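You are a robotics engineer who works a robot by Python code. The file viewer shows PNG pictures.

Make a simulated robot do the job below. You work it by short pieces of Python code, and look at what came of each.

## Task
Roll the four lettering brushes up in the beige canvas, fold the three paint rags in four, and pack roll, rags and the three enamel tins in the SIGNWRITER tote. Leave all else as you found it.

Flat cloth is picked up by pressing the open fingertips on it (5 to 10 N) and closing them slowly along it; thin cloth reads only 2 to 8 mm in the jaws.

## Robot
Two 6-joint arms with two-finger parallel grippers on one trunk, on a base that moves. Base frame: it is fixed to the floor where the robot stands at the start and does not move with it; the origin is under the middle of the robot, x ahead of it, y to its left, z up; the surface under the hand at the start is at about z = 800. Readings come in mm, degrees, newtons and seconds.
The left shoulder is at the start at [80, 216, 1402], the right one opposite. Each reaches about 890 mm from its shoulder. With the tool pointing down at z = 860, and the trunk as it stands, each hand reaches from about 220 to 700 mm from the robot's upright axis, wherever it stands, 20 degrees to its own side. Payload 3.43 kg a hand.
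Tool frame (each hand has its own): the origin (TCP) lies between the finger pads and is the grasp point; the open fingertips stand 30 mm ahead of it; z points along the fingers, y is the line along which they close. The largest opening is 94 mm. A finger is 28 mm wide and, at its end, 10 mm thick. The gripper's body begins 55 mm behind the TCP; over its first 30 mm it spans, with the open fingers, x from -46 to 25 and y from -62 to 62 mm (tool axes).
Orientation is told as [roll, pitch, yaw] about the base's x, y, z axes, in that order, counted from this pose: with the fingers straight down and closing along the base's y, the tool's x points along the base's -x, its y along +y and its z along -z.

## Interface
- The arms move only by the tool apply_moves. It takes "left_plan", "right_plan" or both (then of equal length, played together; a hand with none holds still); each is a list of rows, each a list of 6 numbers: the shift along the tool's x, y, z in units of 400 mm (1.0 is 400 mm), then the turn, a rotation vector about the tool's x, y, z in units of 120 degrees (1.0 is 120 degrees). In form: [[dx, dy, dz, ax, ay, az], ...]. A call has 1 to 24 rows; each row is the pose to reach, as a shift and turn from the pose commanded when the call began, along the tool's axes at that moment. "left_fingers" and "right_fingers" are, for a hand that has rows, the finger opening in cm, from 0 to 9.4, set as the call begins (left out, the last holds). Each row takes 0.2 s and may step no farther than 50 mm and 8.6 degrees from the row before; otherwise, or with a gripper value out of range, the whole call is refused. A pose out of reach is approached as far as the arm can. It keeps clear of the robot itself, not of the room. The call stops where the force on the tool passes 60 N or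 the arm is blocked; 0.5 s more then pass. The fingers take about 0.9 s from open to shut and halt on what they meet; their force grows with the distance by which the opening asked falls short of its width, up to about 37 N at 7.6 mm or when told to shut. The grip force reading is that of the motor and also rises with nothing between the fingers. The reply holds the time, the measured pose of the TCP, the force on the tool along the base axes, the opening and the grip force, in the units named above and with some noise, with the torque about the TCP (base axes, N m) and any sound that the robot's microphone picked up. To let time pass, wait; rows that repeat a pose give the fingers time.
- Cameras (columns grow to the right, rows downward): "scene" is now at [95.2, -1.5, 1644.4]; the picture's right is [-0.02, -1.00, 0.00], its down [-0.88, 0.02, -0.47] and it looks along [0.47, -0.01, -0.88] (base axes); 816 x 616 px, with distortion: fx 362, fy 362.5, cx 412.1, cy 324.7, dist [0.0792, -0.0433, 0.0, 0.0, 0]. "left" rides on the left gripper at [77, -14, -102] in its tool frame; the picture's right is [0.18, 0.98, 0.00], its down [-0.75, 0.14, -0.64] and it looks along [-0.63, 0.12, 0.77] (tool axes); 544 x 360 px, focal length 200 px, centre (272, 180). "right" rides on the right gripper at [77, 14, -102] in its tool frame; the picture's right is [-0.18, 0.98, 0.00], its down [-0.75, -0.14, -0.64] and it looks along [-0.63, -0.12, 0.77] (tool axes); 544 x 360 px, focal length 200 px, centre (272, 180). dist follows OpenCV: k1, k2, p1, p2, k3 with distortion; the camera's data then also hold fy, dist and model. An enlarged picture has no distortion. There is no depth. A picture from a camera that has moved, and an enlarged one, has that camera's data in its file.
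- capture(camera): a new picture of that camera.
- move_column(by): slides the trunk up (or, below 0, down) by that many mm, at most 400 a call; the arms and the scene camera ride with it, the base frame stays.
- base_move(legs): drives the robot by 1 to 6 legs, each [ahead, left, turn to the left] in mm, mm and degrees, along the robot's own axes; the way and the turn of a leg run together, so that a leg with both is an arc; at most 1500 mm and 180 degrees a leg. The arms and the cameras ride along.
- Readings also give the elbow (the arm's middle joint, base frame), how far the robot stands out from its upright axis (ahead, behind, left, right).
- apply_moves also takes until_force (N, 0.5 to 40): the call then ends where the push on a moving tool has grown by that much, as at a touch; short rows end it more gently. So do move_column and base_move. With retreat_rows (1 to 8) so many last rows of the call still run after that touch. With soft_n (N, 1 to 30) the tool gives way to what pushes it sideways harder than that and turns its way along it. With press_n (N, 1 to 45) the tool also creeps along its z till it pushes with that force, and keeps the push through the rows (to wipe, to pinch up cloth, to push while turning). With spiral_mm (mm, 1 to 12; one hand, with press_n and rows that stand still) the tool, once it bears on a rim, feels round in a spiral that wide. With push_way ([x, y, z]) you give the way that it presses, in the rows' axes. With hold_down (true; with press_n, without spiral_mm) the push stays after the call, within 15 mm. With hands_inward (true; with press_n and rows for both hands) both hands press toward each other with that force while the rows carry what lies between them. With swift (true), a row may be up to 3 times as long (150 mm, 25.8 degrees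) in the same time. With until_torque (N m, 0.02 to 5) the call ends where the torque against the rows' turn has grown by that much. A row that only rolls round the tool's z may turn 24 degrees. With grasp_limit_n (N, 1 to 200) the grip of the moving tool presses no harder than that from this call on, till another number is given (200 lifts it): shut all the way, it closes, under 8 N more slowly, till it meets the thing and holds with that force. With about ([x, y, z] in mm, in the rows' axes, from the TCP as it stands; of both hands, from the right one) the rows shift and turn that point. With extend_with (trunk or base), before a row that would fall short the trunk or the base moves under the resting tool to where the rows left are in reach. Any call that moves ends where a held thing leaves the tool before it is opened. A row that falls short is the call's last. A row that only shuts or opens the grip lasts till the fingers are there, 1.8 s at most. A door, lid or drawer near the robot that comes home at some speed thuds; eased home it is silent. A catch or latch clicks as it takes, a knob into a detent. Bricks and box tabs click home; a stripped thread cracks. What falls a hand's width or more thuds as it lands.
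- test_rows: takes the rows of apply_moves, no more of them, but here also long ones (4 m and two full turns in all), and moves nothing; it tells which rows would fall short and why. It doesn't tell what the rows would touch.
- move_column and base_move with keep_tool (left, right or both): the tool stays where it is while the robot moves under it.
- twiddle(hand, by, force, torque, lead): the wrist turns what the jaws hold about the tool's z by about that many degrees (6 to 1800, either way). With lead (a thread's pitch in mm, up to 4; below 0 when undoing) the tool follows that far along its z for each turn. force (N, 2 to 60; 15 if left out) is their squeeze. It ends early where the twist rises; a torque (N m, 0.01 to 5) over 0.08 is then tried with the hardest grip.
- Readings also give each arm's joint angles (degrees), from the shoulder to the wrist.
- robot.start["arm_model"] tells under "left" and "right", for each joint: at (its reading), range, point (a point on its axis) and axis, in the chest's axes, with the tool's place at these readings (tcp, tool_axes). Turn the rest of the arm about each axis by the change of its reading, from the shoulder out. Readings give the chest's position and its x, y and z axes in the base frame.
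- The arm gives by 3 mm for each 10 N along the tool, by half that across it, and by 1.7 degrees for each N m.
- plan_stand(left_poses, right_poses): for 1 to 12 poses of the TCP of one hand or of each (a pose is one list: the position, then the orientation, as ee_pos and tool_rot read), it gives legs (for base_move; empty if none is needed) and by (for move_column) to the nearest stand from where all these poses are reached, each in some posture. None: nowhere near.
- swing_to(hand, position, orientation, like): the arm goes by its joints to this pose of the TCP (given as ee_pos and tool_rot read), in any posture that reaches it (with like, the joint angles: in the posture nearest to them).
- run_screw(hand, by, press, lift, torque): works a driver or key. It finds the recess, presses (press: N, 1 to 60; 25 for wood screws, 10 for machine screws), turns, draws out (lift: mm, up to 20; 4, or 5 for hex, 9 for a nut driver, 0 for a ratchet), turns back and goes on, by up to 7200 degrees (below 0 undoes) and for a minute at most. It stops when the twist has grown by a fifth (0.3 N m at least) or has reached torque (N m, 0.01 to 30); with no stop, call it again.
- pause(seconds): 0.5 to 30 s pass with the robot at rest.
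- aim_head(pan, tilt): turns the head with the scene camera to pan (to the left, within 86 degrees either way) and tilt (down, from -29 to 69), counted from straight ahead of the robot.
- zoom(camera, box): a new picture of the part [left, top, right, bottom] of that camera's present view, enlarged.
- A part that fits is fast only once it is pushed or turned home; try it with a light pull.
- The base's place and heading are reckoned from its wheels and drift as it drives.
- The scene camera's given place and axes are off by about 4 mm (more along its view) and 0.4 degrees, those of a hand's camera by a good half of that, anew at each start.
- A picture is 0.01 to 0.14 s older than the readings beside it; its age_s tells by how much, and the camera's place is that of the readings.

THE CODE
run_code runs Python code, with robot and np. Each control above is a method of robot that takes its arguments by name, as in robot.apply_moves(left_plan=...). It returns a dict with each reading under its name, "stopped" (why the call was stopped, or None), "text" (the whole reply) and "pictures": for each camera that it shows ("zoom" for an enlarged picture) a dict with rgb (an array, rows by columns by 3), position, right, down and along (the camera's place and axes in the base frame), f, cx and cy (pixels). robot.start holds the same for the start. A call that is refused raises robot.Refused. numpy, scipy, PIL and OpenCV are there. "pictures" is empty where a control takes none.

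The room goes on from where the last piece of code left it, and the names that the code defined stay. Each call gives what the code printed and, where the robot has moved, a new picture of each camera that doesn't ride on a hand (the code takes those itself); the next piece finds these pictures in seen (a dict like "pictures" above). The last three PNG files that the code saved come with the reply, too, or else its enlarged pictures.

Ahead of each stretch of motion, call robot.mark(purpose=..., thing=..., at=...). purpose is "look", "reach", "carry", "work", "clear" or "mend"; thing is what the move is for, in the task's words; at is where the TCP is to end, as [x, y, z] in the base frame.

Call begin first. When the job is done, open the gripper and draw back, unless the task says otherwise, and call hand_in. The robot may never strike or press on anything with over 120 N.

Request:
begin()

```text
The code runs in /workdir/runs/start0.
time: 0.0
left_ee_pos: [467.6, 324.0, 949.1]
left_tool_rot: [0.0, -0.1, -0.1]
left_force: [0.0, 0.0, 0.0]
left_ft_torque: [0.0, 0.0, 0.0]
left_width: 94.0
left_grasp_force: 0.0
left_joint angles: [15.6, 9.9, 0.0, 105.4, 0.0, -115.3, -15.7]
left_elbow: [175.0, 242.0, 1052.0]
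right_ee_pos: [558.3, -150.5, 966.9]
right_tool_rot: [0.0, 0.0, 0.0]
right_force: [0.0, 0.0, 0.0]
right_ft_torque: [0.0, 0.0, 0.0]
right_width: 94.0
right_grasp_force: 0.0
right_joint angles: [-7.7, 23.0, 0.0, 89.9, 0.0, -112.9, 7.7]
right_elbow: [254.0, -192.0, 1083.0]
trunk travel left (down, up): [-734.0, 106.0]
robot x, y, heading: [-3.3, 1.8, 0.3]
stands out: [600.0, 330.0, 390.0, 300.0]
chest position: [0.3, 0.1, 1402.1]
chest axes: [[1.0, 0.0, -0.0002], [0.0, 1.0, 0.0], [0.0002, 0.0, 1.0]]
head pan, tilt: [-1.3, 62.0]
at 0 s; pictures: scene
```

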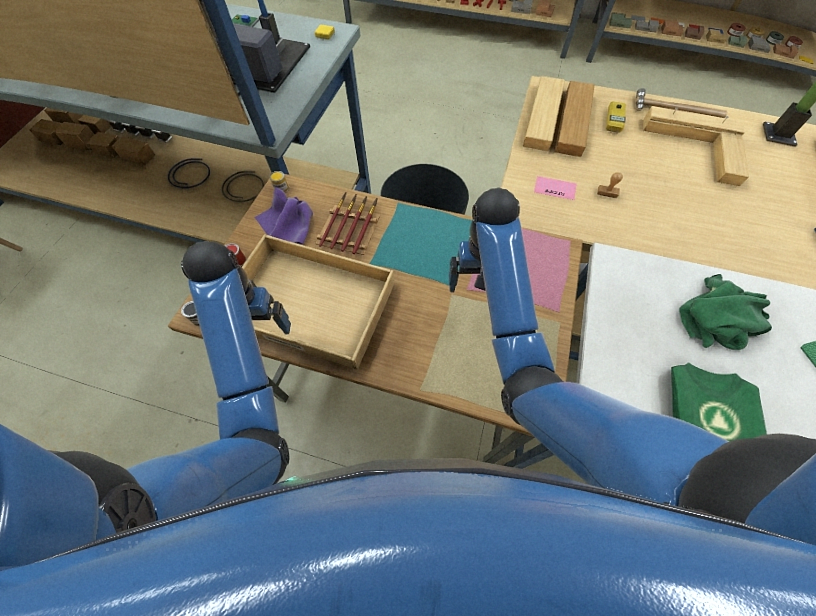

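```python
import numpy as np, json
from PIL import Image
print(robot.start.keys())
for k,v in robot.start.items():
    if k not in ('pictures','text'): print(k, v)
p=robot.start['pictures']['scene']
print({k:v for k,v in p.items() if k!='rgb'})
z1=robot.zoom(camera='scene', box=[150,150,410,390])
z2=robot.zoom(camera='scene', box=[360,170,620,450])
```

```text
dict_keys(['stopped', 'text', 'time', 'left_ee_pos', 'left_tool_rot', 'left_force', 'left_ft_torque', 'left_width', 'left_grasp_force', 'left_joint angles', 'left_elbow', 'right_ee_pos', 'right_tool_rot', 'right_force', 'right_ft_torque', 'right_width', 'right_grasp_force', 'right_joint angles', 'right_elbow', 'trunk travel left (down, up)', 'robot x, y, heading', 'stands out', 'chest position', 'chest axes', 'head pan, tilt', 'pictures', 'arm_model'])
stopped None
time 0.0
left_ee_pos [467.6, 324.0, 949.1]
left_tool_rot [0.0, -0.1, -0.1]
left_force [0.0, 0.0, 0.0]
left_ft_torque [0.0, 0.0, 0.0]
left_width 94.0
left_grasp_force 0.0
left_joint angles [15.6, 9.9, 0.0, 105.4, 0.0, -115.3, -15.7]
left_elbow [175.0, 242.0, 1052.0]
right_ee_pos [558.3, -150.5, 966.9]
right_tool_rot [0.0, 0.0, 0.0]
right_force [0.0, 0.0, 0.0]
right_ft_torque [0.0, 0.0, 0.0]
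right_width 94.0
right_grasp_force 0.0
right_joint angles [-7.7, 23.0, 0.0, 89.9, 0.0, -112.9, 7.7]
right_elbow [254.0, -192.0, 1083.0]
trunk travel left (down, up) [-734.0, 106.0]
robot x, y, heading [-3.3, 1.8, 0.3]
stands out [600.0, 330.0, 390.0, 300.0]
chest position [0.3, 0.1, 1402.1]
chest axes [[1.0, 0.0, -0.0002], [0.0, 1.0, 0.0], [0.0002, 0.0, 1.0]]
head pan, tilt [-1.3, 62.0]
arm_model {'left': {'at': [15.63, 9.94, 0.0, 105.43, 0.01, -115.25, -15.68], 'range': [[-107.0, 107.0], [-66.0, 124.0], [0.0, 0.0], [2.0, 147.0], [-164.0, 164.0], [-115.0, 115.0], [-172.0, 172.0]], 'point': [[79.6, 215.6, 102.1], [79.7, 215.6, 0.2], [97.8, 220.6, -106.9], [175.1, 242.3, -350.3], [278.8, 271.3, -340.2], [466.7, 323.9, -247.6], [466.9, 323.9, -317.6]], 'axis': [[-0.0002, 0.0, 1.0], [0.2695, -0.963, 0.0], [0.0, 0.0, 0.0], [0.2695, -0.963, 0.0], [-0.87, -0.2434, -0.4288], [0.2694, -0.963, 0.0002], [-0.0024, -0.0005, 1.0]], 'slides': [False, False, False, False, False, False, False], 'tcp': [467.2, 324.0, -452.6], 'tool_axes': [[-1.0, 0.0009, -0.0024], [0.0009, 1.0, 0.0005], [0.0024, 0.0005, -1.0]]}, 'right': {'at': [-7.75, 22.98, 0.0, 89.86, 0.01, -112.87, 7.74], 'range': [[-107.0, 107.0], [-66.0, 124.0], [0.0, 0.0], [2.0, 147.0], [-164.0, 164.0], [-115.0, 115.0], [-172.0, 172.0]], 'point': [[79.6, -215.7, 102.1], [79.7, -215.7, 0.2], [121.8, -210.0, -99.9], [253.7, -192.0, -319.0], [360.7, -177.4, -313.6], [557.9, -150.6, -229.7], [557.9, -150.6, -299.7]], 'axis': [[0.0002, 0.0, -1.0], [0.1348, -0.9909, 0.0], [0.0, 0.0, 0.0], [0.1348, -0.9909, 0.0], [0.9131, 0.1243, 0.3884], [0.1349, -0.9909, -0.0002], [-0.0003, 0.0001, -1.0]], 'slides': [False, False, False, False, False, False, False], 'tcp': [557.8, -150.6, -434.7], 'tool_axes': [[-1.0, -0.0002, 0.0003], [-0.0002, 1.0, 0.0001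], [-0.0003, 0.0001, -1.0]]}}
{'position': array([ 9.5200e+01, -1.5000e+00,  1.6444e+03]), 'right': array([-0.0228, -0.9997,  0.    ]), 'down': array([-0.8828,  0.0201, -0.4692]), 'along': array([ 0.4691, -0.0108, -0.8831]), 'f': 362.0, 'cx': 412.1, 'cy': 324.7, 'fy': 362.5, 'dist': array([ 0.0792, -0.0433,  0.    ,  0.    ,  0.    ]), 'model': 'radial', 'age_s': 0.051}
at 0 s; pictures: 002_zoom.png, 003_zoom.png
```

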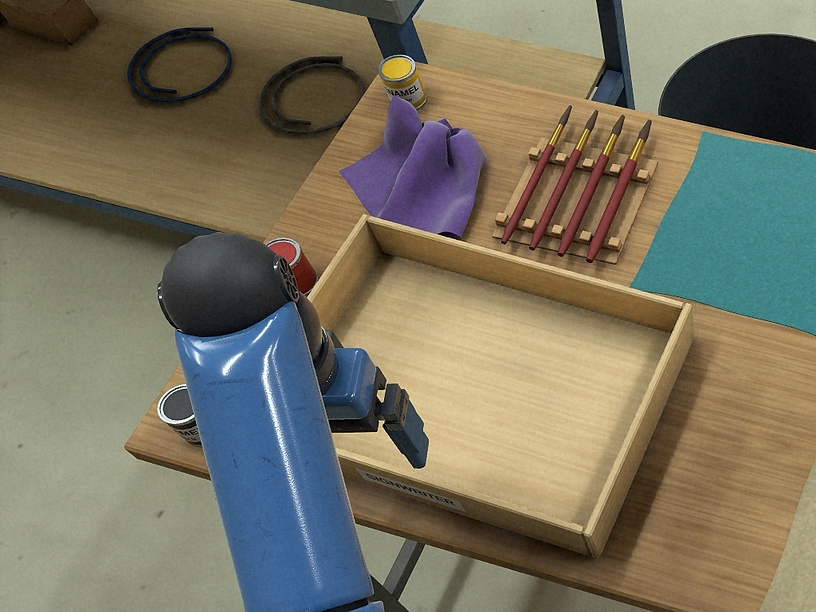

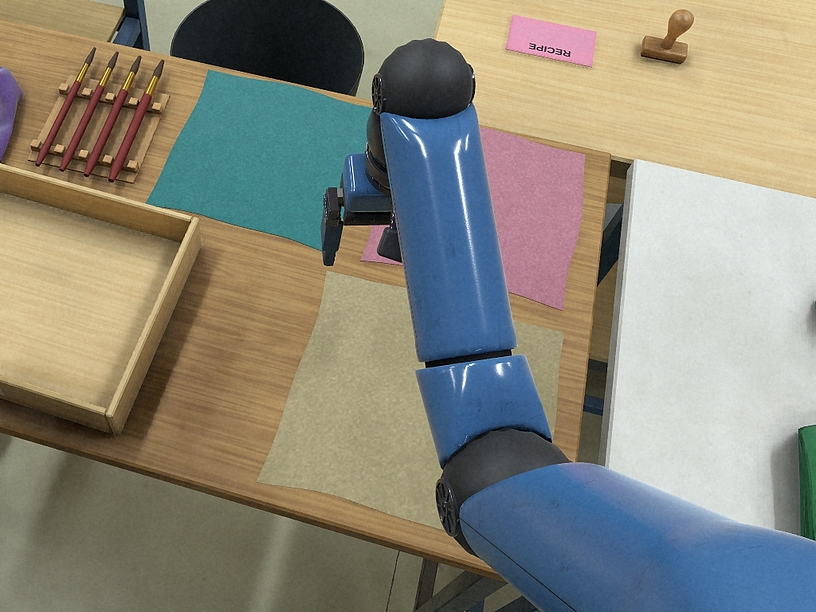

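```python
cl=robot.capture(camera='left'); cr=robot.capture(camera='right')
for n,c in (('left',cl),('right',cr)):
    p=c['pictures'][n]; print({k:v for k,v in p.items() if k!='rgb'})
    Image.fromarray(p['rgb']).resize((1088,720),Image.LANCZOS).save(n+'_0.png')
print(z1['pictures']['zoom'].keys(), {k:v for k,v in z1['pictures']['zoom'].items() if k!='rgb'})
```

```text
{'position': array([ 390.5,  309.4, 1051.7]), 'right': array([-1.840e-01,  9.829e-01, -2.000e-04]), 'down': array([0.7536, 0.1412, 0.642 ]), 'along': array([ 0.631 ,  0.118 , -0.7667]), 'f': 199.5, 'cx': 272.0, 'cy': 180.0, 'age_s': 0.046}
{'position': array([ 481.9, -136.4, 1068.7]), 'right': array([ 0.1828,  0.9831, -0.0011]), 'down': array([ 0.7555, -0.1398,  0.6401]), 'along': array([ 0.6291, -0.1178, -0.7683]), 'f': 199.5, 'cx': 272.0, 'cy': 180.0, 'age_s': 0.049}
dict_keys(['position', 'right', 'down', 'along', 'f', 'cx', 'cy', 'age_s', 'rgb']) {'position': array([ 9.5200e+01, -1.5000e+00,  1.6444e+03]), 'right': array([-0.0228, -0.9997,  0.    ]), 'down': array([-0.8828,  0.0201, -0.4692]), 'along': array([ 0.4691, -0.0108, -0.8831]), 'f': 935.4, 'cx': 739.6, 'cy': 443.7, 'age_s': 0.051}
at 0 s; pictures: left_0.png, right_0.png
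```

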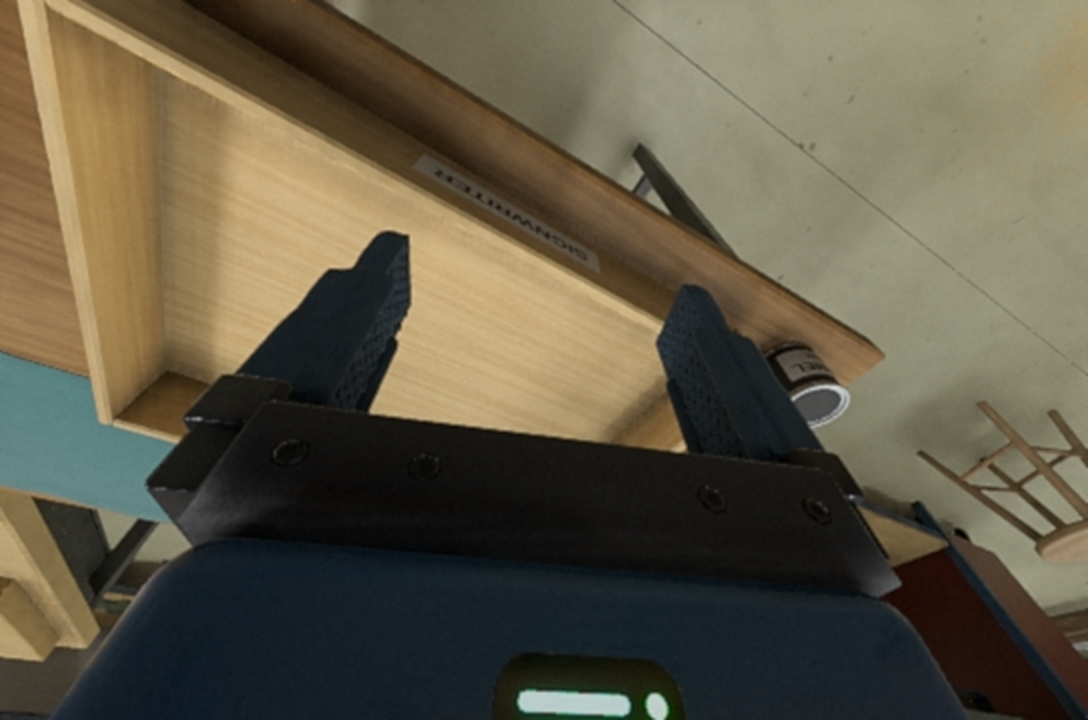

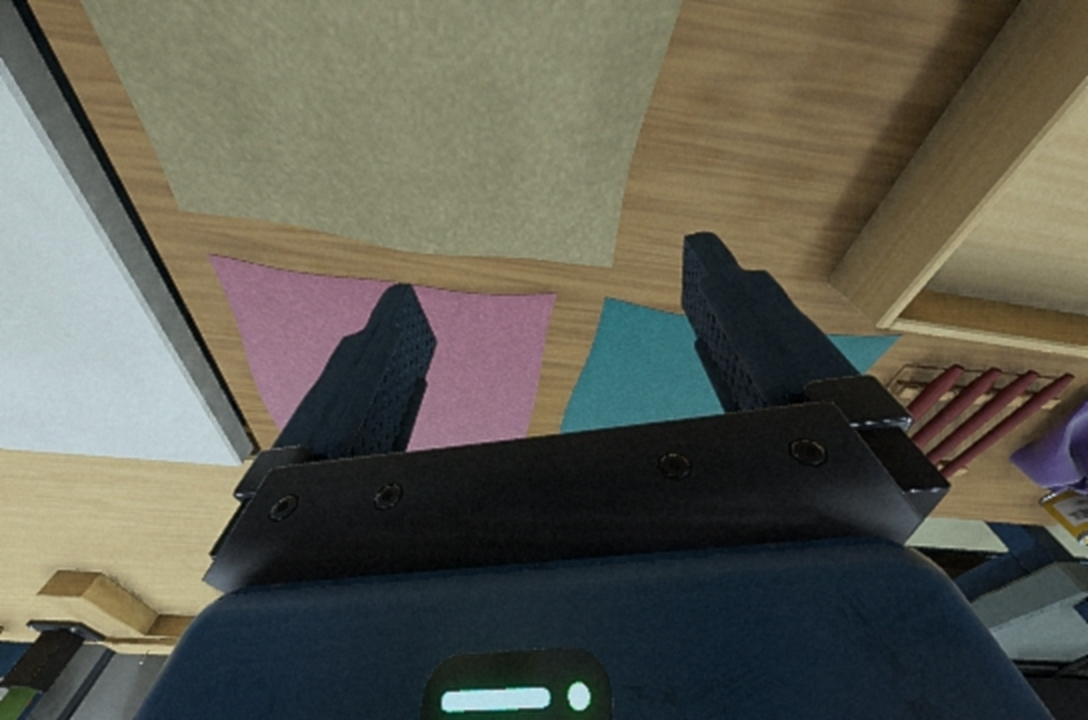

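```python
import cv2
from scipy.spatial.transform import Rotation as Rot
from PIL import ImageDraw
def ray(p,u,v):
    fy=p.get('fy',p['f'])
    x=(u-p['cx'])/p['f']; y=(v-p['cy'])/fy
    if 'dist' in p and p['dist'] is not None:
        k1,k2=p['dist'][0],p['dist'][1]
        xd,yd=x,y
        for _ in range(20):
            r2=x*x+y*y; s=1+k1*r2+k2*r2*r2; x=xd/s; y=yd/s
    d=np.array(p['along'])+x*np.array(p['right'])+y*np.array(p['down'])
    return np.array(p['position'],float), d/np.linalg.norm(d)
def onz(p,u,v,z):
    o,d=ray(p,u,v); return o+d*(z-o[2])/d[2]
def proj(p,P):
    P=np.asarray(P,float); q=P-np.array(p['position'])
    zc=q@np.array(p['along']); x=q@np.array(p['right'])/zc; y=q@np.array(p['down'])/zc
    if 'dist' in p and p['dist'] is not None:
        r2=x*x+y*y; s=1+p['dist'][0]*r2+p['dist'][1]*r2*r2; x=x*s;y=y*s
    return np.stack([p['cx']+p['f']*x,p['cy']+p.get('fy',p['f'])*y],-1)
def tri(obs):
    A=np.zeros((3,3));b=np.zeros(3)
    rs=[ray(*o) for o in obs]
    for o,d in rs:
        M=np.eye(3)-np.outer(d,d);A+=M;b+=M@o
    P=np.linalg.solve(A,b)
    return P,[round(float(np.linalg.norm(np.cross(P-o,d))),1) for o,d in rs]
def topview(p,z,xr,yr,s=1.0,grid=50,name=None,pts=None):
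    # image: up=+x, left=+y ; s px per mm
    H=int((xr[1]-xr[0])*s);W=int((yr[1]-yr[0])*s)
    X=xr[1]-(np.arange(H)+.5)/s; Y=yr[1]-(np.arange(W)+.5)/s
    XX,YY=np.meshgrid(X,Y,indexing='ij')
    P=np.stack([XX,YY,np.full_like(XX,z)],-1)
    uv=proj(p,P.reshape(-1,3)).reshape(H,W,2).astype(np.float32)-0.5
    behind=((P-np.array(p['position']))@np.array(p['along']))<=1
    uv[behind]=-10
    im=cv2.remap(np.ascontiguousarray(p['rgb']),uv[...,0],uv[...,1],cv2.INTER_CUBIC)
    I=Image.fromarray(im)
    if grid:
        ov=Image.new('RGBA',I.size,(0,0,0,0));d=ImageDraw.Draw(ov)
        for x in range(int(np.ceil(xr[0]/grid))*grid,int(xr[1])+1,grid):
            r=(xr[1]-x)*s; d.line([(0,r),(W,r)],fill=(255,255,255,70)); d.text((2,r-11),str(x),fill=(255,255,0,255))
        for y in range(int(np.ceil(yr[0]/grid))*grid,int(yr[1])+1,grid):
            c=(yr[1]-y)*s; d.line([(c,0),(c,H)],fill=(255,255,255,70)); d.text((c+2,2),str(y),fill=(255,255,0,255))
        if pts is not None:
            for q in pts:
                c=(yr[1]-q[1])*s; r=(xr[1]-q[0])*s; d.ellipse([c-3,r-3,c+3,r+3],outline=(255,0,0,255))
        I=Image.alpha_composite(I.convert('RGBA'),ov).convert('RGB')
    if name: I.save(name)
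    return I
S0=robot.start['pictures']['scene']; Z1=z1['pictures']['zoom']; Z2=z2['pictures']['zoom']
L0=cl['pictures']['left']; R0=cr['pictures']['right']
print('canvas far-left',tri([(Z2,327,271),(R0,612/2,267/2)]))
print('canvas far-right',tri([(Z2,564,333),(R0,179/2,209/2)]))
print('pink near-left',tri([(Z2,360,261),(R0,556/2,294/2)]))
print('pink near-right',tri([(Z2,564,309),(R0,209/2,255/2)]))
print('teal near-left',tri([(Z2,147,202),(R0,902/2,336/2)]))
print('table near-left',tri([(Z1,124,447),(L0,885/2,355/2)]))
print('tote far right top',tri([(Z1,691,303),(R0,878/2,327/2),(L0,100/2,422/2)]))
topview(S0,800,(150,950),(-500,700),s=1.0,name='top.png')
```

```text
canvas far-left (array([ 598.50414969, -115.92523797,  852.83648819]), [2.6, 2.6])
canvas far-right (array([ 531.70945122, -391.78900845,  807.36232958]), [5.6, 5.6])
pink near-left (array([ 589.51877539, -149.00736   ,  887.57229869]), [2.0, 2.0])
pink near-right (array([ 566.64533379, -401.6398189 ,  801.19487763]), [6.4, 6.4])
teal near-left (array([720.68192651, 102.86417609, 821.99522097]), [7.8, 7.8])
table near-left (array([539.22705179, 603.88571515, 815.09237355]), [6.0, 6.0])
tote far right top (array([663.73587262,  38.02125717, 865.86383926]), [8.1, 4.8, 4.4])
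at 0 s; pictures: top.png
```

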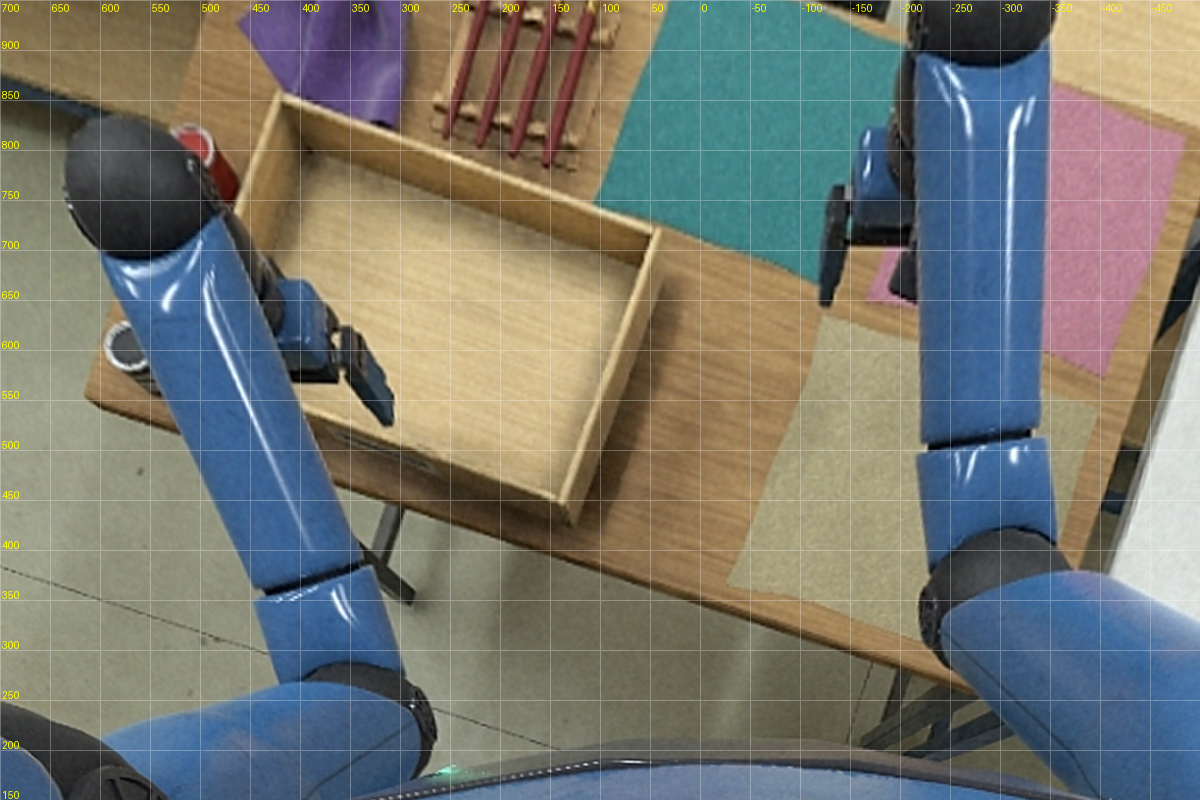

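```python
TH=np.radians(-18.3)
def T2B(u,v,z=800):  # u away from robot, v to the left
    return np.array([u*np.cos(TH)-v*np.sin(TH), u*np.sin(TH)+v*np.cos(TH), z],float)
def B2T(P):
    P=np.asarray(P,float); return np.array([P[0]*np.cos(TH)+P[1]*np.sin(TH), -P[0]*np.sin(TH)+P[1]*np.cos(TH), P[2]])
def tv(p,z,ur,vr,s=1.0,grid=50,name=None,pts=None):
    H=int((ur[1]-ur[0])*s);W=int((vr[1]-vr[0])*s)
    U=ur[1]-(np.arange(H)+.5)/s; V=vr[1]-(np.arange(W)+.5)/s
    UU,VV=np.meshgrid(U,V,indexing='ij')
    P=np.stack([UU*np.cos(TH)-VV*np.sin(TH),UU*np.sin(TH)+VV*np.cos(TH),np.full_like(UU,z)],-1)
    uv=proj(p,P.reshape(-1,3)).reshape(H,W,2).astype(np.float32)-0.5
    behind=((P-np.array(p['position']))@np.array(p['along']))<=1
    uv[behind]=-10
    im=cv2.remap(np.ascontiguousarray(p['rgb']),uv[...,0],uv[...,1],cv2.INTER_CUBIC)
    I=Image.fromarray(im)
    if grid:
        ov=Image.new('RGBA',I.size,(0,0,0,0));d=ImageDraw.Draw(ov)
        for x in range(int(np.ceil(ur[0]/grid))*grid,int(ur[1])+1,grid):
            r=(ur[1]-x)*s; d.line([(0,r),(W,r)],fill=(255,255,255,70)); d.text((2,r-11),str(x),fill=(255,255,0,255))
        for y in range(int(np.ceil(vr[0]/grid))*grid,int(vr[1])+1,grid):
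            c=(vr[1]-y)*s; d.line([(c,0),(c,H)],fill=(255,255,255,70)); d.text((c+2,2),str(y),fill=(255,255,0,255))
        if pts is not None:
            for q in pts:
                c=(vr[1]-q[1])*s; r=(ur[1]-q[0])*s; d.ellipse([c-3,r-3,c+3,r+3],outline=(255,0,0,255))
        I=Image.alpha_composite(I.convert('RGBA'),ov).convert('RGB')
    if name: I.save(name)
    return I
tv(S0,800,(250,1050),(-350,850),name='t_s.png')
tv(R0,800,(250,1050),(-350,850),name='t_r.png')
tv(L0,800,(250,1050),(-350,850),name='t_l.png')
```

```text
at 0 s; pictures: t_s.png, t_r.png, t_l.png
```

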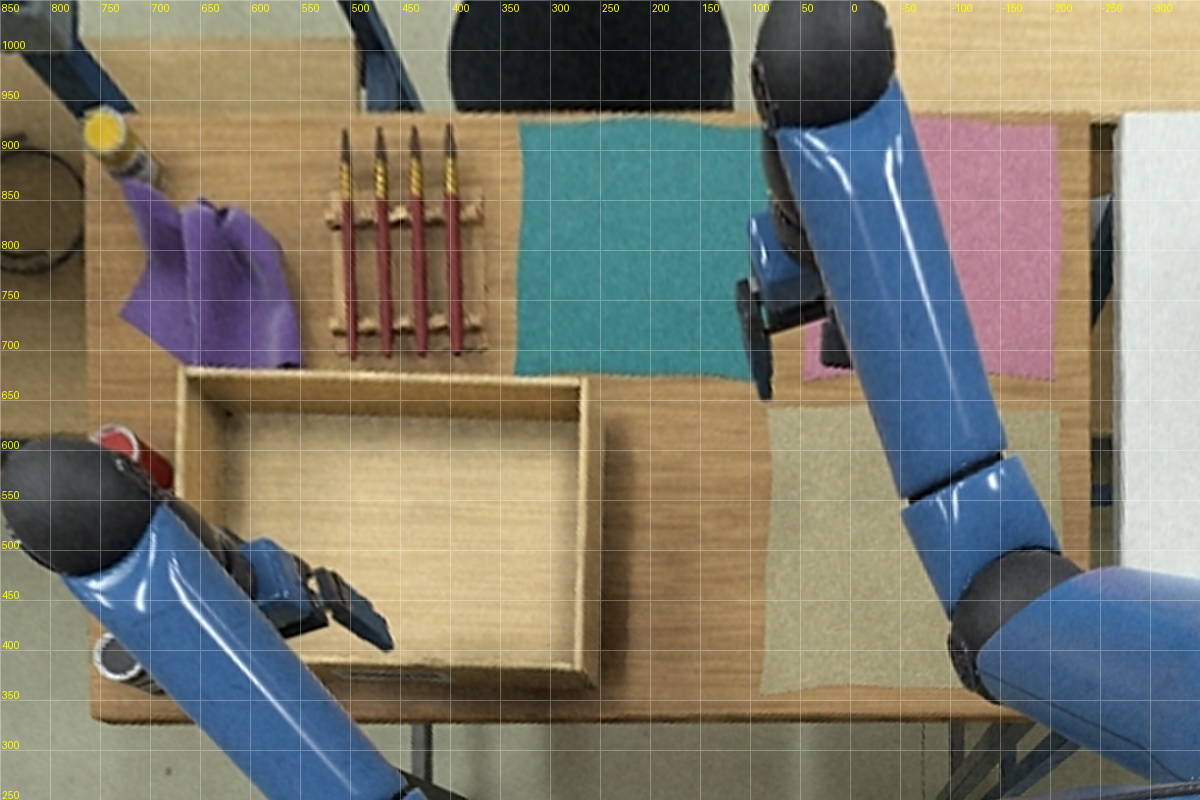

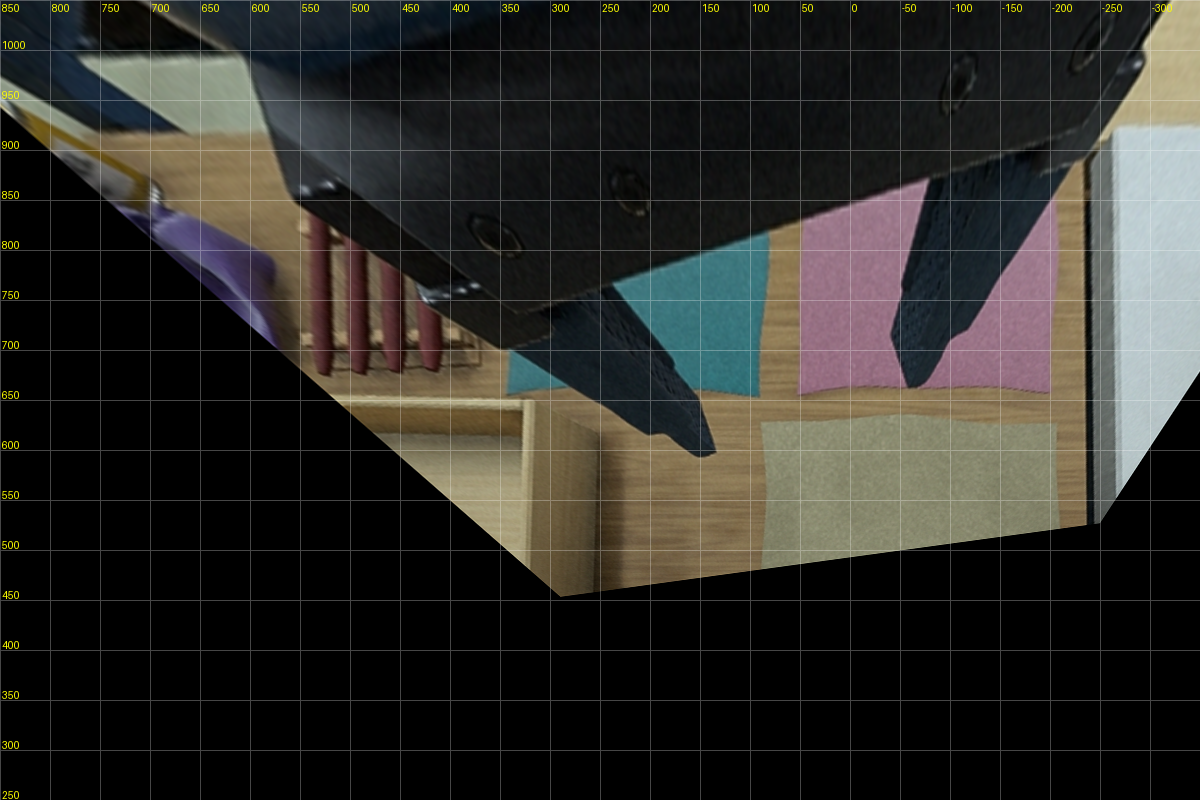

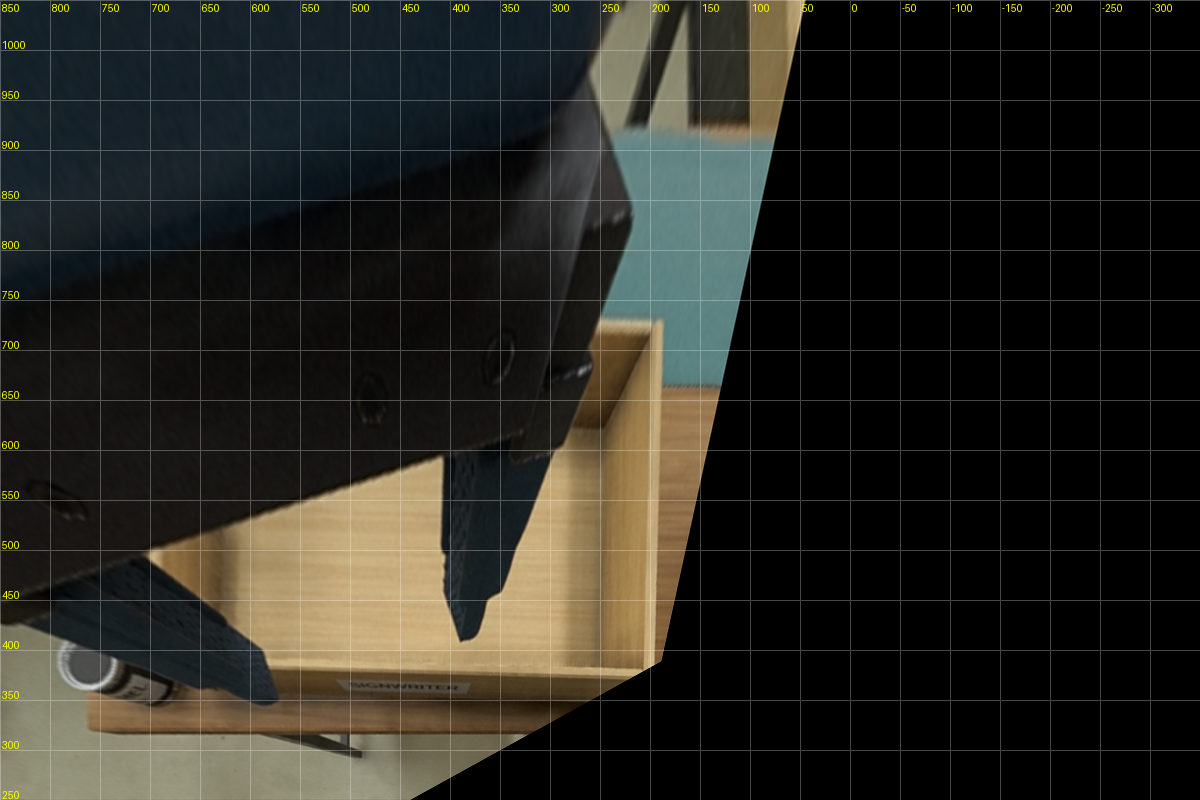

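```python
za=robot.zoom(camera='scene', box=[305,180,395,265])['pictures']['zoom']
zb=robot.zoom(camera='scene', box=[235,160,330,255])['pictures']['zoom']
zc=robot.zoom(camera='scene', box=[230,330,600,500])['pictures']['zoom']
```

```text
at 0 s; pictures: 006_zoom.png, 007_zoom.png, 008_zoom.png
```

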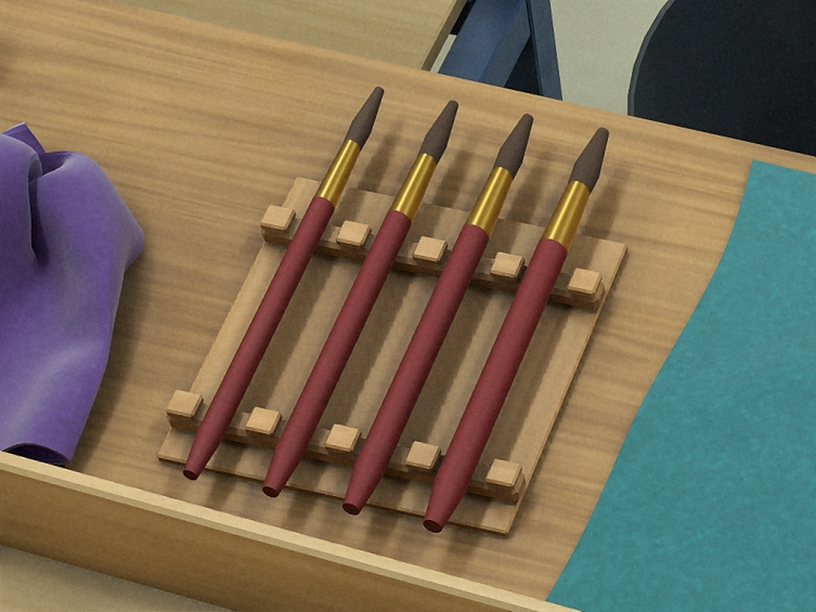

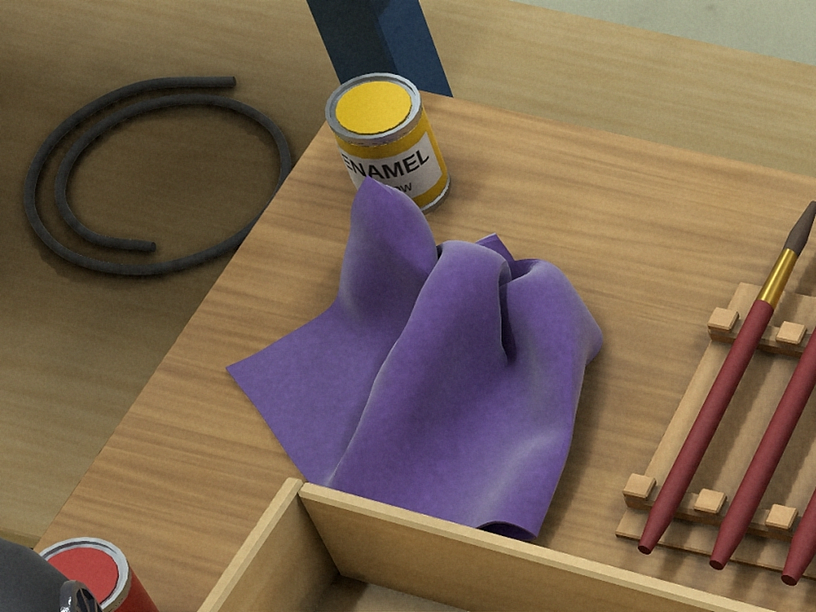

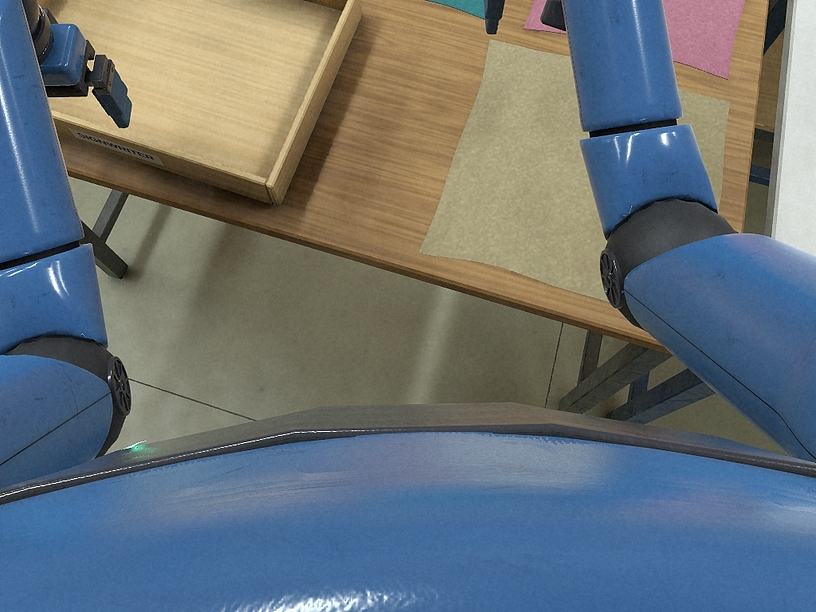

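```python
print('left foot',B2T(onz(zc,123,278,0)),'right foot',B2T(onz(zc,563,410,0)),'white foot',B2T(onz(zc,607,420,0)))
print(B2T(onz(L0,638/2,145/2,0)))
for z in (815,825,835):
    print(z,[ (B2T(onz(za,*a,z))[:2].round(0),B2T(onz(za,*b,z))[:2].round(0)) for a,b in (((191,474),(380,88)),((271,492),(455,101)),((352,509),(529,115)),((432,526),(604,128)))])
R_DOWN=np.diag([-1.,1.,-1.])
def rpy2R(rpy): return Rot.from_euler('xyz',rpy,degrees=True).as_matrix()@R_DOWN
def R2rpy(R): return Rot.from_matrix(R@R_DOWN.T).as_euler('xyz',degrees=True)
def pose(P,R): return [float(x) for x in list(P)+list(R2rpy(R))]
Ry=lambda d: Rot.from_euler('z',d,degrees=True).as_matrix()@R_DOWN
for nm,l,r in (('brush',[pose(T2B(780,480,840),Ry(-18.3))],None),
               ('teal',[pose(T2B(897,325,830),Ry(-18.3))],[pose(T2B(897,103,830),Ry(-18.3))]),
               ('pink',[pose(T2B(897,35,830),Ry(-18.3))],[pose(T2B(897,-190,830),Ry(-18.3))]),
               ('yellow',[pose(T2B(860,710,840),Ry(-18.3))],None)):
    kw={'left_poses':l}
    if r: kw['right_poses']=r
    o=robot.plan_stand(**kw); print(nm,{k:v for k,v in o.items() if k!='pictures'})
```

```text
left foot [376.15267472 716.4813744    0.        ] right foot [ 388.35479223 -203.56983813    0.        ] white foot [ 395.14136541 -287.31078523    0.        ]
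[355.38310145 715.66804934   0.        ]
815 [(array([682., 489.]), array([906., 497.])), (array([683., 454.]), array([908., 463.])), (array([684., 420.]), array([910., 429.])), (array([685., 386.]), array([912., 395.]))]
825 [(array([675., 483.]), array([896., 491.])), (array([675., 449.]), array([898., 457.])), (array([677., 415.]), array([900., 424.])), (array([678., 382.]), array([902., 390.]))]
835 [(array([667., 477.]), array([886., 486.])), (array([668., 444.]), array([888., 452.])), (array([670., 411.]), array([890., 419.])), (array([671., 378.]), array([892., 386.]))]
brush {'stopped': None, 'text': 'legs: [[225.0, 75.0, 0.0], [0.0, 0.0, -30.0]]\nby: -100.0', 'legs': [[225.0, 75.0, 0.0], [0.0, 0.0, -30.0]], 'by': -100.0}
teal {'stopped': None, 'text': 'legs: None\nby: None', 'legs': None, 'by': None}
pink {'stopped': None, 'text': 'legs: None\nby: None', 'legs': None, 'by': None}
yellow {'stopped': None, 'text': 'legs: [[300.0, 300.0, 0.0], [0.0, 0.0, -30.0]]\nby: -200.0', 'legs': [[300.0, 300.0, 0.0], [0.0, 0.0, -30.0]], 'by': -200.0}
at 0 s; pictures: scene
```

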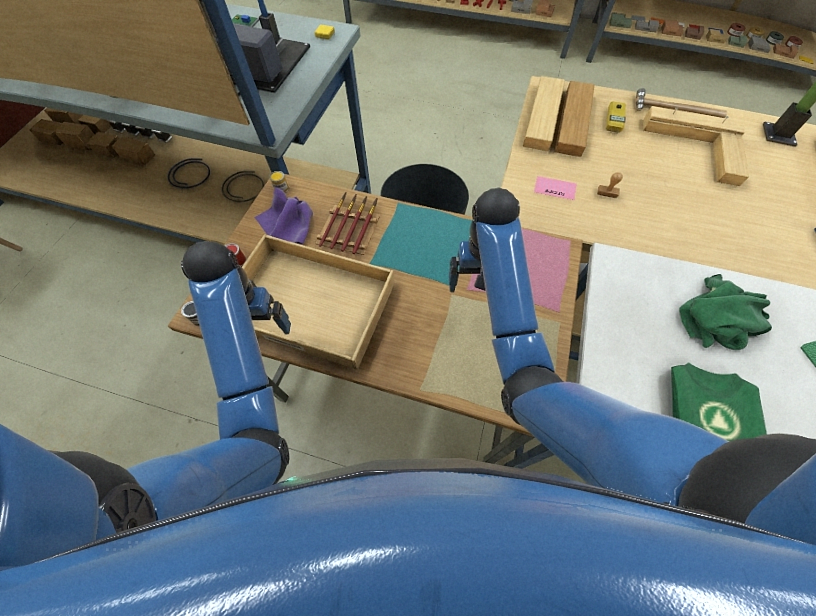

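```python
ST={'r':robot.start}
def upd(r):
    if 'left_ee_pos' in r: ST['r']=r
    return r
def cur(h):
    r=ST['r']; return np.array(r[h+'_ee_pos'],float), rpy2R(r[h+'_tool_rot'])
def rowof(P0,R0,P,R):
    d=R0.T@(np.asarray(P)-P0)/400.; rv=Rot.from_matrix(R0.T@R).as_rotvec(degrees=True)/120.
    return [float(x) for x in np.r_[d,rv]]
P0,Rr0=cur('right')
def probe(h,Ps,R=None):
    P0,R0_=cur(h)
    o=robot.test_rows(**{h+'_plan':[rowof(P0,R0_,P,R0_ if R is None else R) for P in Ps]})
    return o
o=probe('right',[[x,-50,850] for x in (400,350,300,250,200,150,100,50,0)])
print(o['text'])
o=probe('right',[[x,-216,650] for x in (400,300,250,200,150,100,50,0)])
print(o['text'])
o=probe('right',[[x,0,620] for x in (300,250,200,150,100,50,0)])
print(o['text'])
```

```text
right hand would fall short: row 6, 7, 8, 9 (row 6: the arm would meet the robot's body; short by 48.0 mm and 0.0 degrees; no clear posture reaches the last pose from here; it does with the base -141.0 mm ahead and 141.0 to the left; with extend_with the robot looks for a place from which the rows are in reach)
every row is in reach
right hand would fall short: row 4, 5, 6, 7 (row 4: the arm would meet the robot's body; short by 50.0 mm and 0.0 degrees; no clear posture reaches the last pose from here; it does with the base 0.0 mm ahead and 200.0 to the left; with extend_with the robot looks for a place from which the rows are in reach)
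at 0 s; pictures: scene
```

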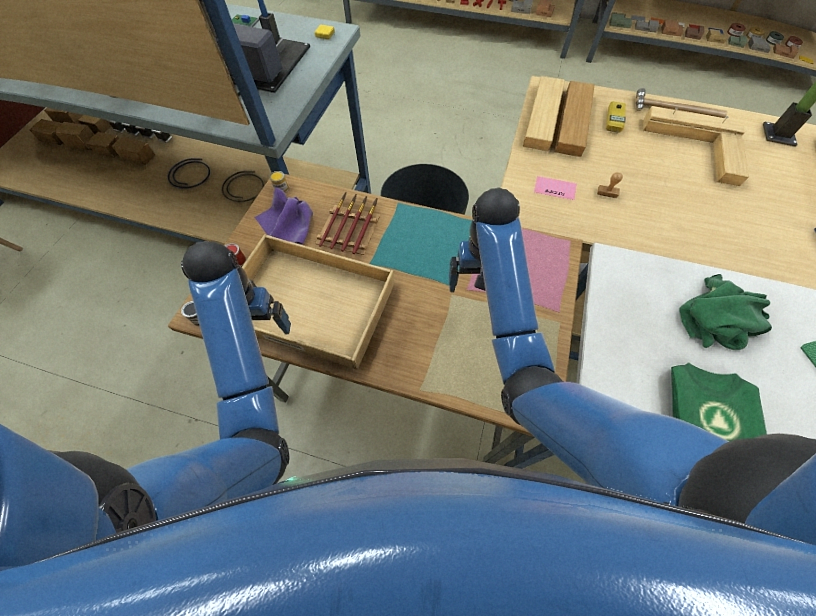

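```python
from scipy.spatial.transform import Slerp
from scipy.optimize import least_squares
from scipy.interpolate import CubicSpline, PchipInterpolator
AM=robot.start['arm_model']
def fk(h,q,all_=False):
    m=AM[h]; R=np.eye(3); t=np.zeros(3); pts=[]
    for i in range(7):
        p=np.array(m['point'][i]); pts.append(R@p+t)
        a=np.array(m['axis'][i],float)
        if np.linalg.norm(a)<.1: continue
        Ri=Rot.from_rotvec(a/np.linalg.norm(a)*np.radians(q[i]-m['at'][i])).as_matrix()
        t=t+R@(p-Ri@p); R=R@Ri
    P=R@np.array(m['tcp'])+t; Rt=R@np.array(m['tool_axes']).T
    return (P,Rt,pts) if all_ else (P,Rt)
def Rz(d): return Rot.from_euler('z',d,degrees=True).as_matrix()
def RT(yaw=0,tilt=0,side=0):
    # tool orientation in the TABLE frame: yaw, then fingers tilted away (+u) by tilt, and to the left (+v) by side
    return Rot.from_euler('x',side,degrees=True).as_matrix()@Rot.from_euler('y',-tilt,degrees=True).as_matrix()@Rz(yaw)@R_DOWN
def ik(h,P,R,stand,q0=None):
    # P,R in table frame; stand=(u0,v0,heading,chest z)
    Rb=Rz(stand[2]); Pc=Rb.T@(np.array(P,float)-np.array([stand[0],stand[1],stand[3]])); Rc=Rb.T@R
    idx=[0,1,3,4,5,6]; m=AM[h]
    lo=np.array([m['range'][i][0] for i in idx]); hi=np.array([m['range'][i][1] for i in idx])
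    def full(x): q=np.zeros(7); q[idx]=x; return q
    def f(x):
        p,r=fk(h,full(x)); return np.r_[p-Pc,Rot.from_matrix(r@Rc.T).as_rotvec(degrees=True)*4]
    best=None
    for s7 in ([None] if q0 is not None else [0,90,-90]):
        x0=np.array(q0)[idx] if q0 is not None else np.array([0,20,70,0,-90,s7])
        s=least_squares(f,np.clip(x0,lo+.01,hi-.01),bounds=(lo,hi))
        if best is None or s.cost<best.cost: best=s
        if best.cost<.01: break
    return full(best.x).round(0), round(float(np.sqrt(2*best.cost)),1)
st=(170,150,0,1402)
for P,R in (((775,485,845),RT()),((775,382,845),RT()),((750,440,930),RT()),((620,250,930),RT(-45)),((560,-60,900),RT(-90)),((560,-60,832),RT(-90)),((490,-60,832),RT(-90))):
    print(P,ik('left',P,R,st))
print(ik('right',(500,-340,950),RT(0),st), ik('right',(500,-340,950),RT(45),st))
for z in (1402,1450,1500):
  st=(50,-60,0,z); print(z)
  for u,t in ((620,0),(520,-20),(480,-20),(480,0),(480,45),(480,75),(440,-25),(440,75)):
    R=RT(-90,t); P=np.array([u,10,815])-R[:,2]*15
    print(u,t,ik('left',P,R,st))
```

```text
(775, 485, 845) (array([ 13.,  32.,   0.,  52.,  -0., -85., -13.]), 0.0)
(775, 382, 845) (array([  2.,  29.,   0.,  57.,   0., -87.,  -2.]), 0.0)
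(750, 440, 930) (array([   8.,   25.,    0.,   79.,    0., -105.,   -8.]), 0.0)
(620, 250, 930) (array([ -17.,    7.,    0.,  106.,    0., -113.,  -28.]), 0.0)
(560, -60, 900) (array([-54.,  29.,   0.,  68.,   0., -97., -36.]), 0.0)
(560, -60, 832) (array([-54.,  30.,   0.,  53.,   0., -84., -36.]), 0.0)
(490, -60, 832) (array([-61.,  22.,   0.,  66.,   0., -89., -29.]), 0.0)
(array([  48.,    5.,    0.,  112.,   -0., -115.,  -48.]), 6.2) (array([  48.,    5.,    0.,  112.,   -0., -115.,  -93.]), 6.2)
1402
620 0 (array([-17.,  27.,   0.,  59.,   0., -86., -73.]), 0.0)
520 -20 (array([ -17.,   23.,    0.,   63.,    6., -105.,  -72.]), 0.0)
480 -20 (array([ -19.,   16.,    0.,   74.,    7., -108.,  -70.]), 0.0)
480 0 (array([-23.,   4.,   0.,  92.,   0., -95., -67.]), 0.0)
480 45 (array([-37., -17.,   0., 100., -34., -50., -39.]), 0.0)
480 75 (array([-47., -17.,   0.,  81., -95., -45.,  22.]), 0.0)
440 -25 (array([ -20.,   12.,    0.,   77.,    9., -113.,  -68.]), 0.0)
440 75 (array([-56., -20.,   0.,  83., -91., -53.,  23.]), 0.0)
1450
620 0 (array([-17.,  30.,   0.,  44.,   0., -74., -73.]), 0.0)
520 -20 (array([-17.,  26.,   0.,  49.,   6., -94., -73.]), 0.0)
480 -20 (array([-19.,  17.,   0.,  62.,   6., -99., -71.]), 0.0)
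480 0 (array([-23.,   4.,   0.,  82.,   0., -86., -67.]), 0.0)
480 45 (array([-37., -14.,   0.,  89., -38., -43., -32.]), 0.0)
480 75 (array([ -47.,  -11.,    0.,   66., -104.,  -46.,   36.]), 0.0)
440 -25 (array([ -20.,   14.,    0.,   66.,    8., -103.,  -70.]), 0.0)
440 75 (array([-56., -15.,   0.,  68., -98., -54.,  34.]), 0.0)
1500
620 0 (array([-17.,  42.,   0.,  12.,   0., -53., -73.]), 6.2)
520 -20 (array([-17.,  37.,   0.,  18.,   6., -74., -75.]), 0.0)
480 -20 (array([-19.,  22.,   0.,  45.,   6., -86., -73.]), 0.0)
480 0 (array([-23.,   7.,   0.,  70.,   0., -77., -67.]), 0.0)
480 45 (array([-37., -11.,   0.,  76., -46., -36., -22.]), 0.0)
480 75 (array([ -47.,   -3.,    0.,   43., -115.,  -51.,   52.]), 0.0)
440 -25 (array([-20.,  18.,   0.,  50.,   8., -92., -72.]), 0.0)
440 75 (array([ -56.,   -7.,    0.,   48., -106.,  -57.,   49.]), 0.0)
at 0 s; pictures: none, as the robot has not moved
```

```python
RTB=Rz(np.degrees(TH))
def curT(h):
    P,R=cur(h); return RTB.T@P, RTB.T@R
def standT():
    x,y,hd=ST['r']['robot x, y, heading']; p=B2T([x,y,0]); return (p[0],p[1],hd-np.degrees(TH),ST['r']['chest position'][2])
def show(r=None):
    r=r or ST['r']
    for h in ('left','right'):
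        P,R=curT(h)
        print(h,'T',P.round(1),'z',R[:,2].round(2),'y',R[:,1].round(2),'F',(RTB.T@np.array(r[h+'_force'])).round(1),'w',r[h+'_width'],'g',r[h+'_grasp_force'],'q',r[h+'_joint angles'])
    print('t',r['time'],'stand',np.round(standT(),1),'stopped',r['stopped'])
    ex=[l for l in r['text'].split('\n') if not any(l.startswith(k) for k in ('time','left_','right_','trunk travel','robot x','stands out','chest','head pan'))]
    if ex: print(ex)
def mark(purpose,thing,P): robot.mark(purpose=purpose,thing=thing,at=[float(round(x,1)) for x in RTB@np.array(P,float)])
def legto(u,v,hd):
    s=standT(); d=Rz(-s[2])@np.array([u-s[0],v-s[1],0]); th=np.radians(hd-s[2])
    if abs(th)>1e-3:
        V=np.array([[np.sin(th),-(1-np.cos(th))],[1-np.cos(th),np.sin(th)]])/th
        d=np.linalg.solve(V,d[:2])
    return [float(d[0]),float(d[1]),float(np.degrees(th))]
def dense(h,wps,smooth=True,start=None):
    P0,R0=start if start is not None else curT(h)
    Ps=[P0]+[np.array(w[0],float) for w in wps]; Rs=[R0]
    for w in wps: Rs.append(w[1] if len(w)>1 and w[1] is not None else Rs[-1])
    seg=[max(np.linalg.norm(Ps[i+1]-Ps[i]),Rot.from_matrix(Rs[i].T@Rs[i+1]).magnitude()*57.3*5.5,1e-3) for i in range(len(wps))]
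    return np.array(Ps),Rs,np.array(seg)
def plan(left=None,right=None,step=42,smooth=True,ease=True,hold=0,n=None,starts={}):
    D={h:dense(h,w,start=starts.get(h)) for h,w in (('left',left),('right',right)) if w}
    same=len(D)==2 and len(left)==len(right)
    if same:
        sg=np.maximum(D['left'][2],D['right'][2]); D={h:(D[h][0],D[h][1],sg) for h in D}
    L=max(d[2].sum() for d in D.values())
    N=n or max(1,int(np.ceil(L/step)))
    while True:
        t=np.arange(1,N+1)/N
        if ease and N>=4:
            a=min(.3,1.6/N); tt=np.linspace(0,1,401); vv=np.minimum(1,np.minimum(.25+.75*tt/a,.25+.75*(1-tt)/a)); ss=np.r_[0,np.cumsum((vv[1:]+vv[:-1])/2)]; t=np.interp(t,tt,ss/ss[-1])
        out={};ok=True
        for h,(Ps,Rs,seg) in D.items():
            s=np.r_[0,np.cumsum(seg)]/seg.sum(); s[-1]=1
            pp=PchipInterpolator(s,Ps)(t) if smooth and len(Ps)>2 else np.stack([np.interp(t,s,Ps[:,k]) for k in range(3)],1)
            rr=Slerp(s,Rot.from_matrix(np.array(Rs)))(np.clip(t,0,1)).as_matrix()
            out[h]=list(zip(pp,rr)); prev=(Ps[0],Rs[0])
            for p,r in out[h]:
                if np.linalg.norm(p-prev[0])>min(48.5,step*1.15) and n is None or np.linalg.norm(p-prev[0])>48.5 or Rot.from_matrix(prev[1].T@r).magnitude()*57.3>8.2: ok=False
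                prev=(p,r)
        if ok: break
        N+=1
    for h in out: out[h]+= [out[h][-1]]*hold
    return out
def play(pl,lf=None,rf=None,test=False,**kw):
    N=len(next(iter(pl.values()))); nch=int(np.ceil(N/24)); sz=int(np.ceil(N/nch)); r=None
    if test:
        a={h+'_plan':[rowof(*curT(h),p,R) for p,R in [pl[h][i] for i in np.unique(np.linspace(0,N-1,min(N,24)).round().astype(int))]] for h in pl}
        o=robot.test_rows(**a); print('test',N,o['text']); return o
    for c in range(nch):
        a={h+'_plan':[rowof(*(CMD[h] if CMD.get(h) is not None else curT(h)),p,R) for p,R in pl[h][c*sz:(c+1)*sz]] for h in pl}
        if lf is not None and 'left' in pl: a['left_fingers']=lf/10
        if rf is not None and 'right' in pl: a['right_fingers']=rf/10
        r=upd(robot.apply_moves(**a,**kw))
        if r['stopped']: print('STOPPED',r['stopped']); break
    return r
CMD={}
def go(left=None,right=None,lf=None,rf=None,step=42,smooth=True,ease=True,hold=0,n=None,test=False,**kw):
    return play(plan(left,right,step,smooth,ease,hold,n),lf,rf,test,**kw)
def cap(c,name=None,sc=2,flip=False):
    p=robot.capture(camera=c)['pictures'][c]
    if name:
        I=Image.fromarray(p['rgb']); I=I.resize((I.width*sc,I.height*sc),Image.LANCZOS)
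        if flip: I=I.rotate(180)
        I.save(name)
    return p
def zoomT(P,half,cam='scene',p=None):
    p=p or cap(cam); c=proj(p,RTB@np.array(P,float)); H,W=p['rgb'].shape[:2]; hw=half*W/H
    l=np.clip(c[0]-hw,0,W-2*hw); t=np.clip(c[1]-half,0,H-2*half)
    return robot.zoom(camera=cam,box=[float(l),float(t),float(l+2*hw),float(t+2*half)])['pictures']['zoom']
mark('reach','lettering brushes',(637,474,949))
leg=legto(170,150,0); print(leg)
r=upd(robot.base_move(legs=[leg])); show()
```

```text
[196.40830378675847, 119.81954476569892, -18.6]
left T [641.9 476.6 948.3] z [ 0.  0. -1.] y [-0.  1.  0.] F [-0.8  1.2  2.1] w 94.0 g 0.0 q [15.6, 10.0, 0.0, 105.3, 0.0, -115.2, -15.7]
right T [732.9   2.1 966.6] z [-0. -0. -1.] y [-0.  1.  0.] F [-0.9 -0.6 -0.3] w 94.0 g 0.0 q [-7.8, 23.0, 0.0, 89.9, 0.0, -112.9, 7.7]
t 2.9 stand [ 175.1  148.9    0.  1402.1] stopped None
at 3 s; pictures: scene
```

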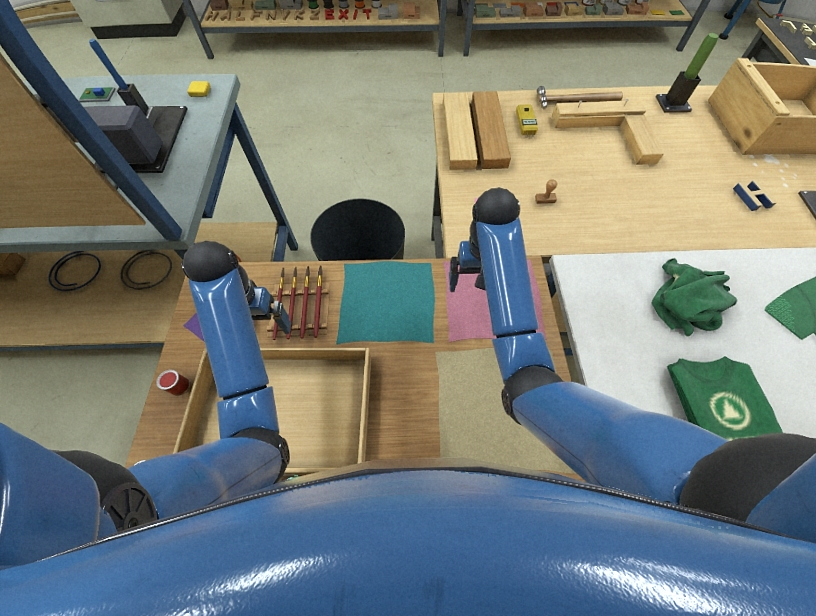

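```python
S1=cap('scene'); L1=cap('left','l.png'); R1=cap('right','r.png')
zb1=zoomT((790,440,820),48,p=S1); Image.fromarray(zb1['rgb']).save('z.png')
```

```text
at 3 s; pictures: l.png, r.png, z.png
```

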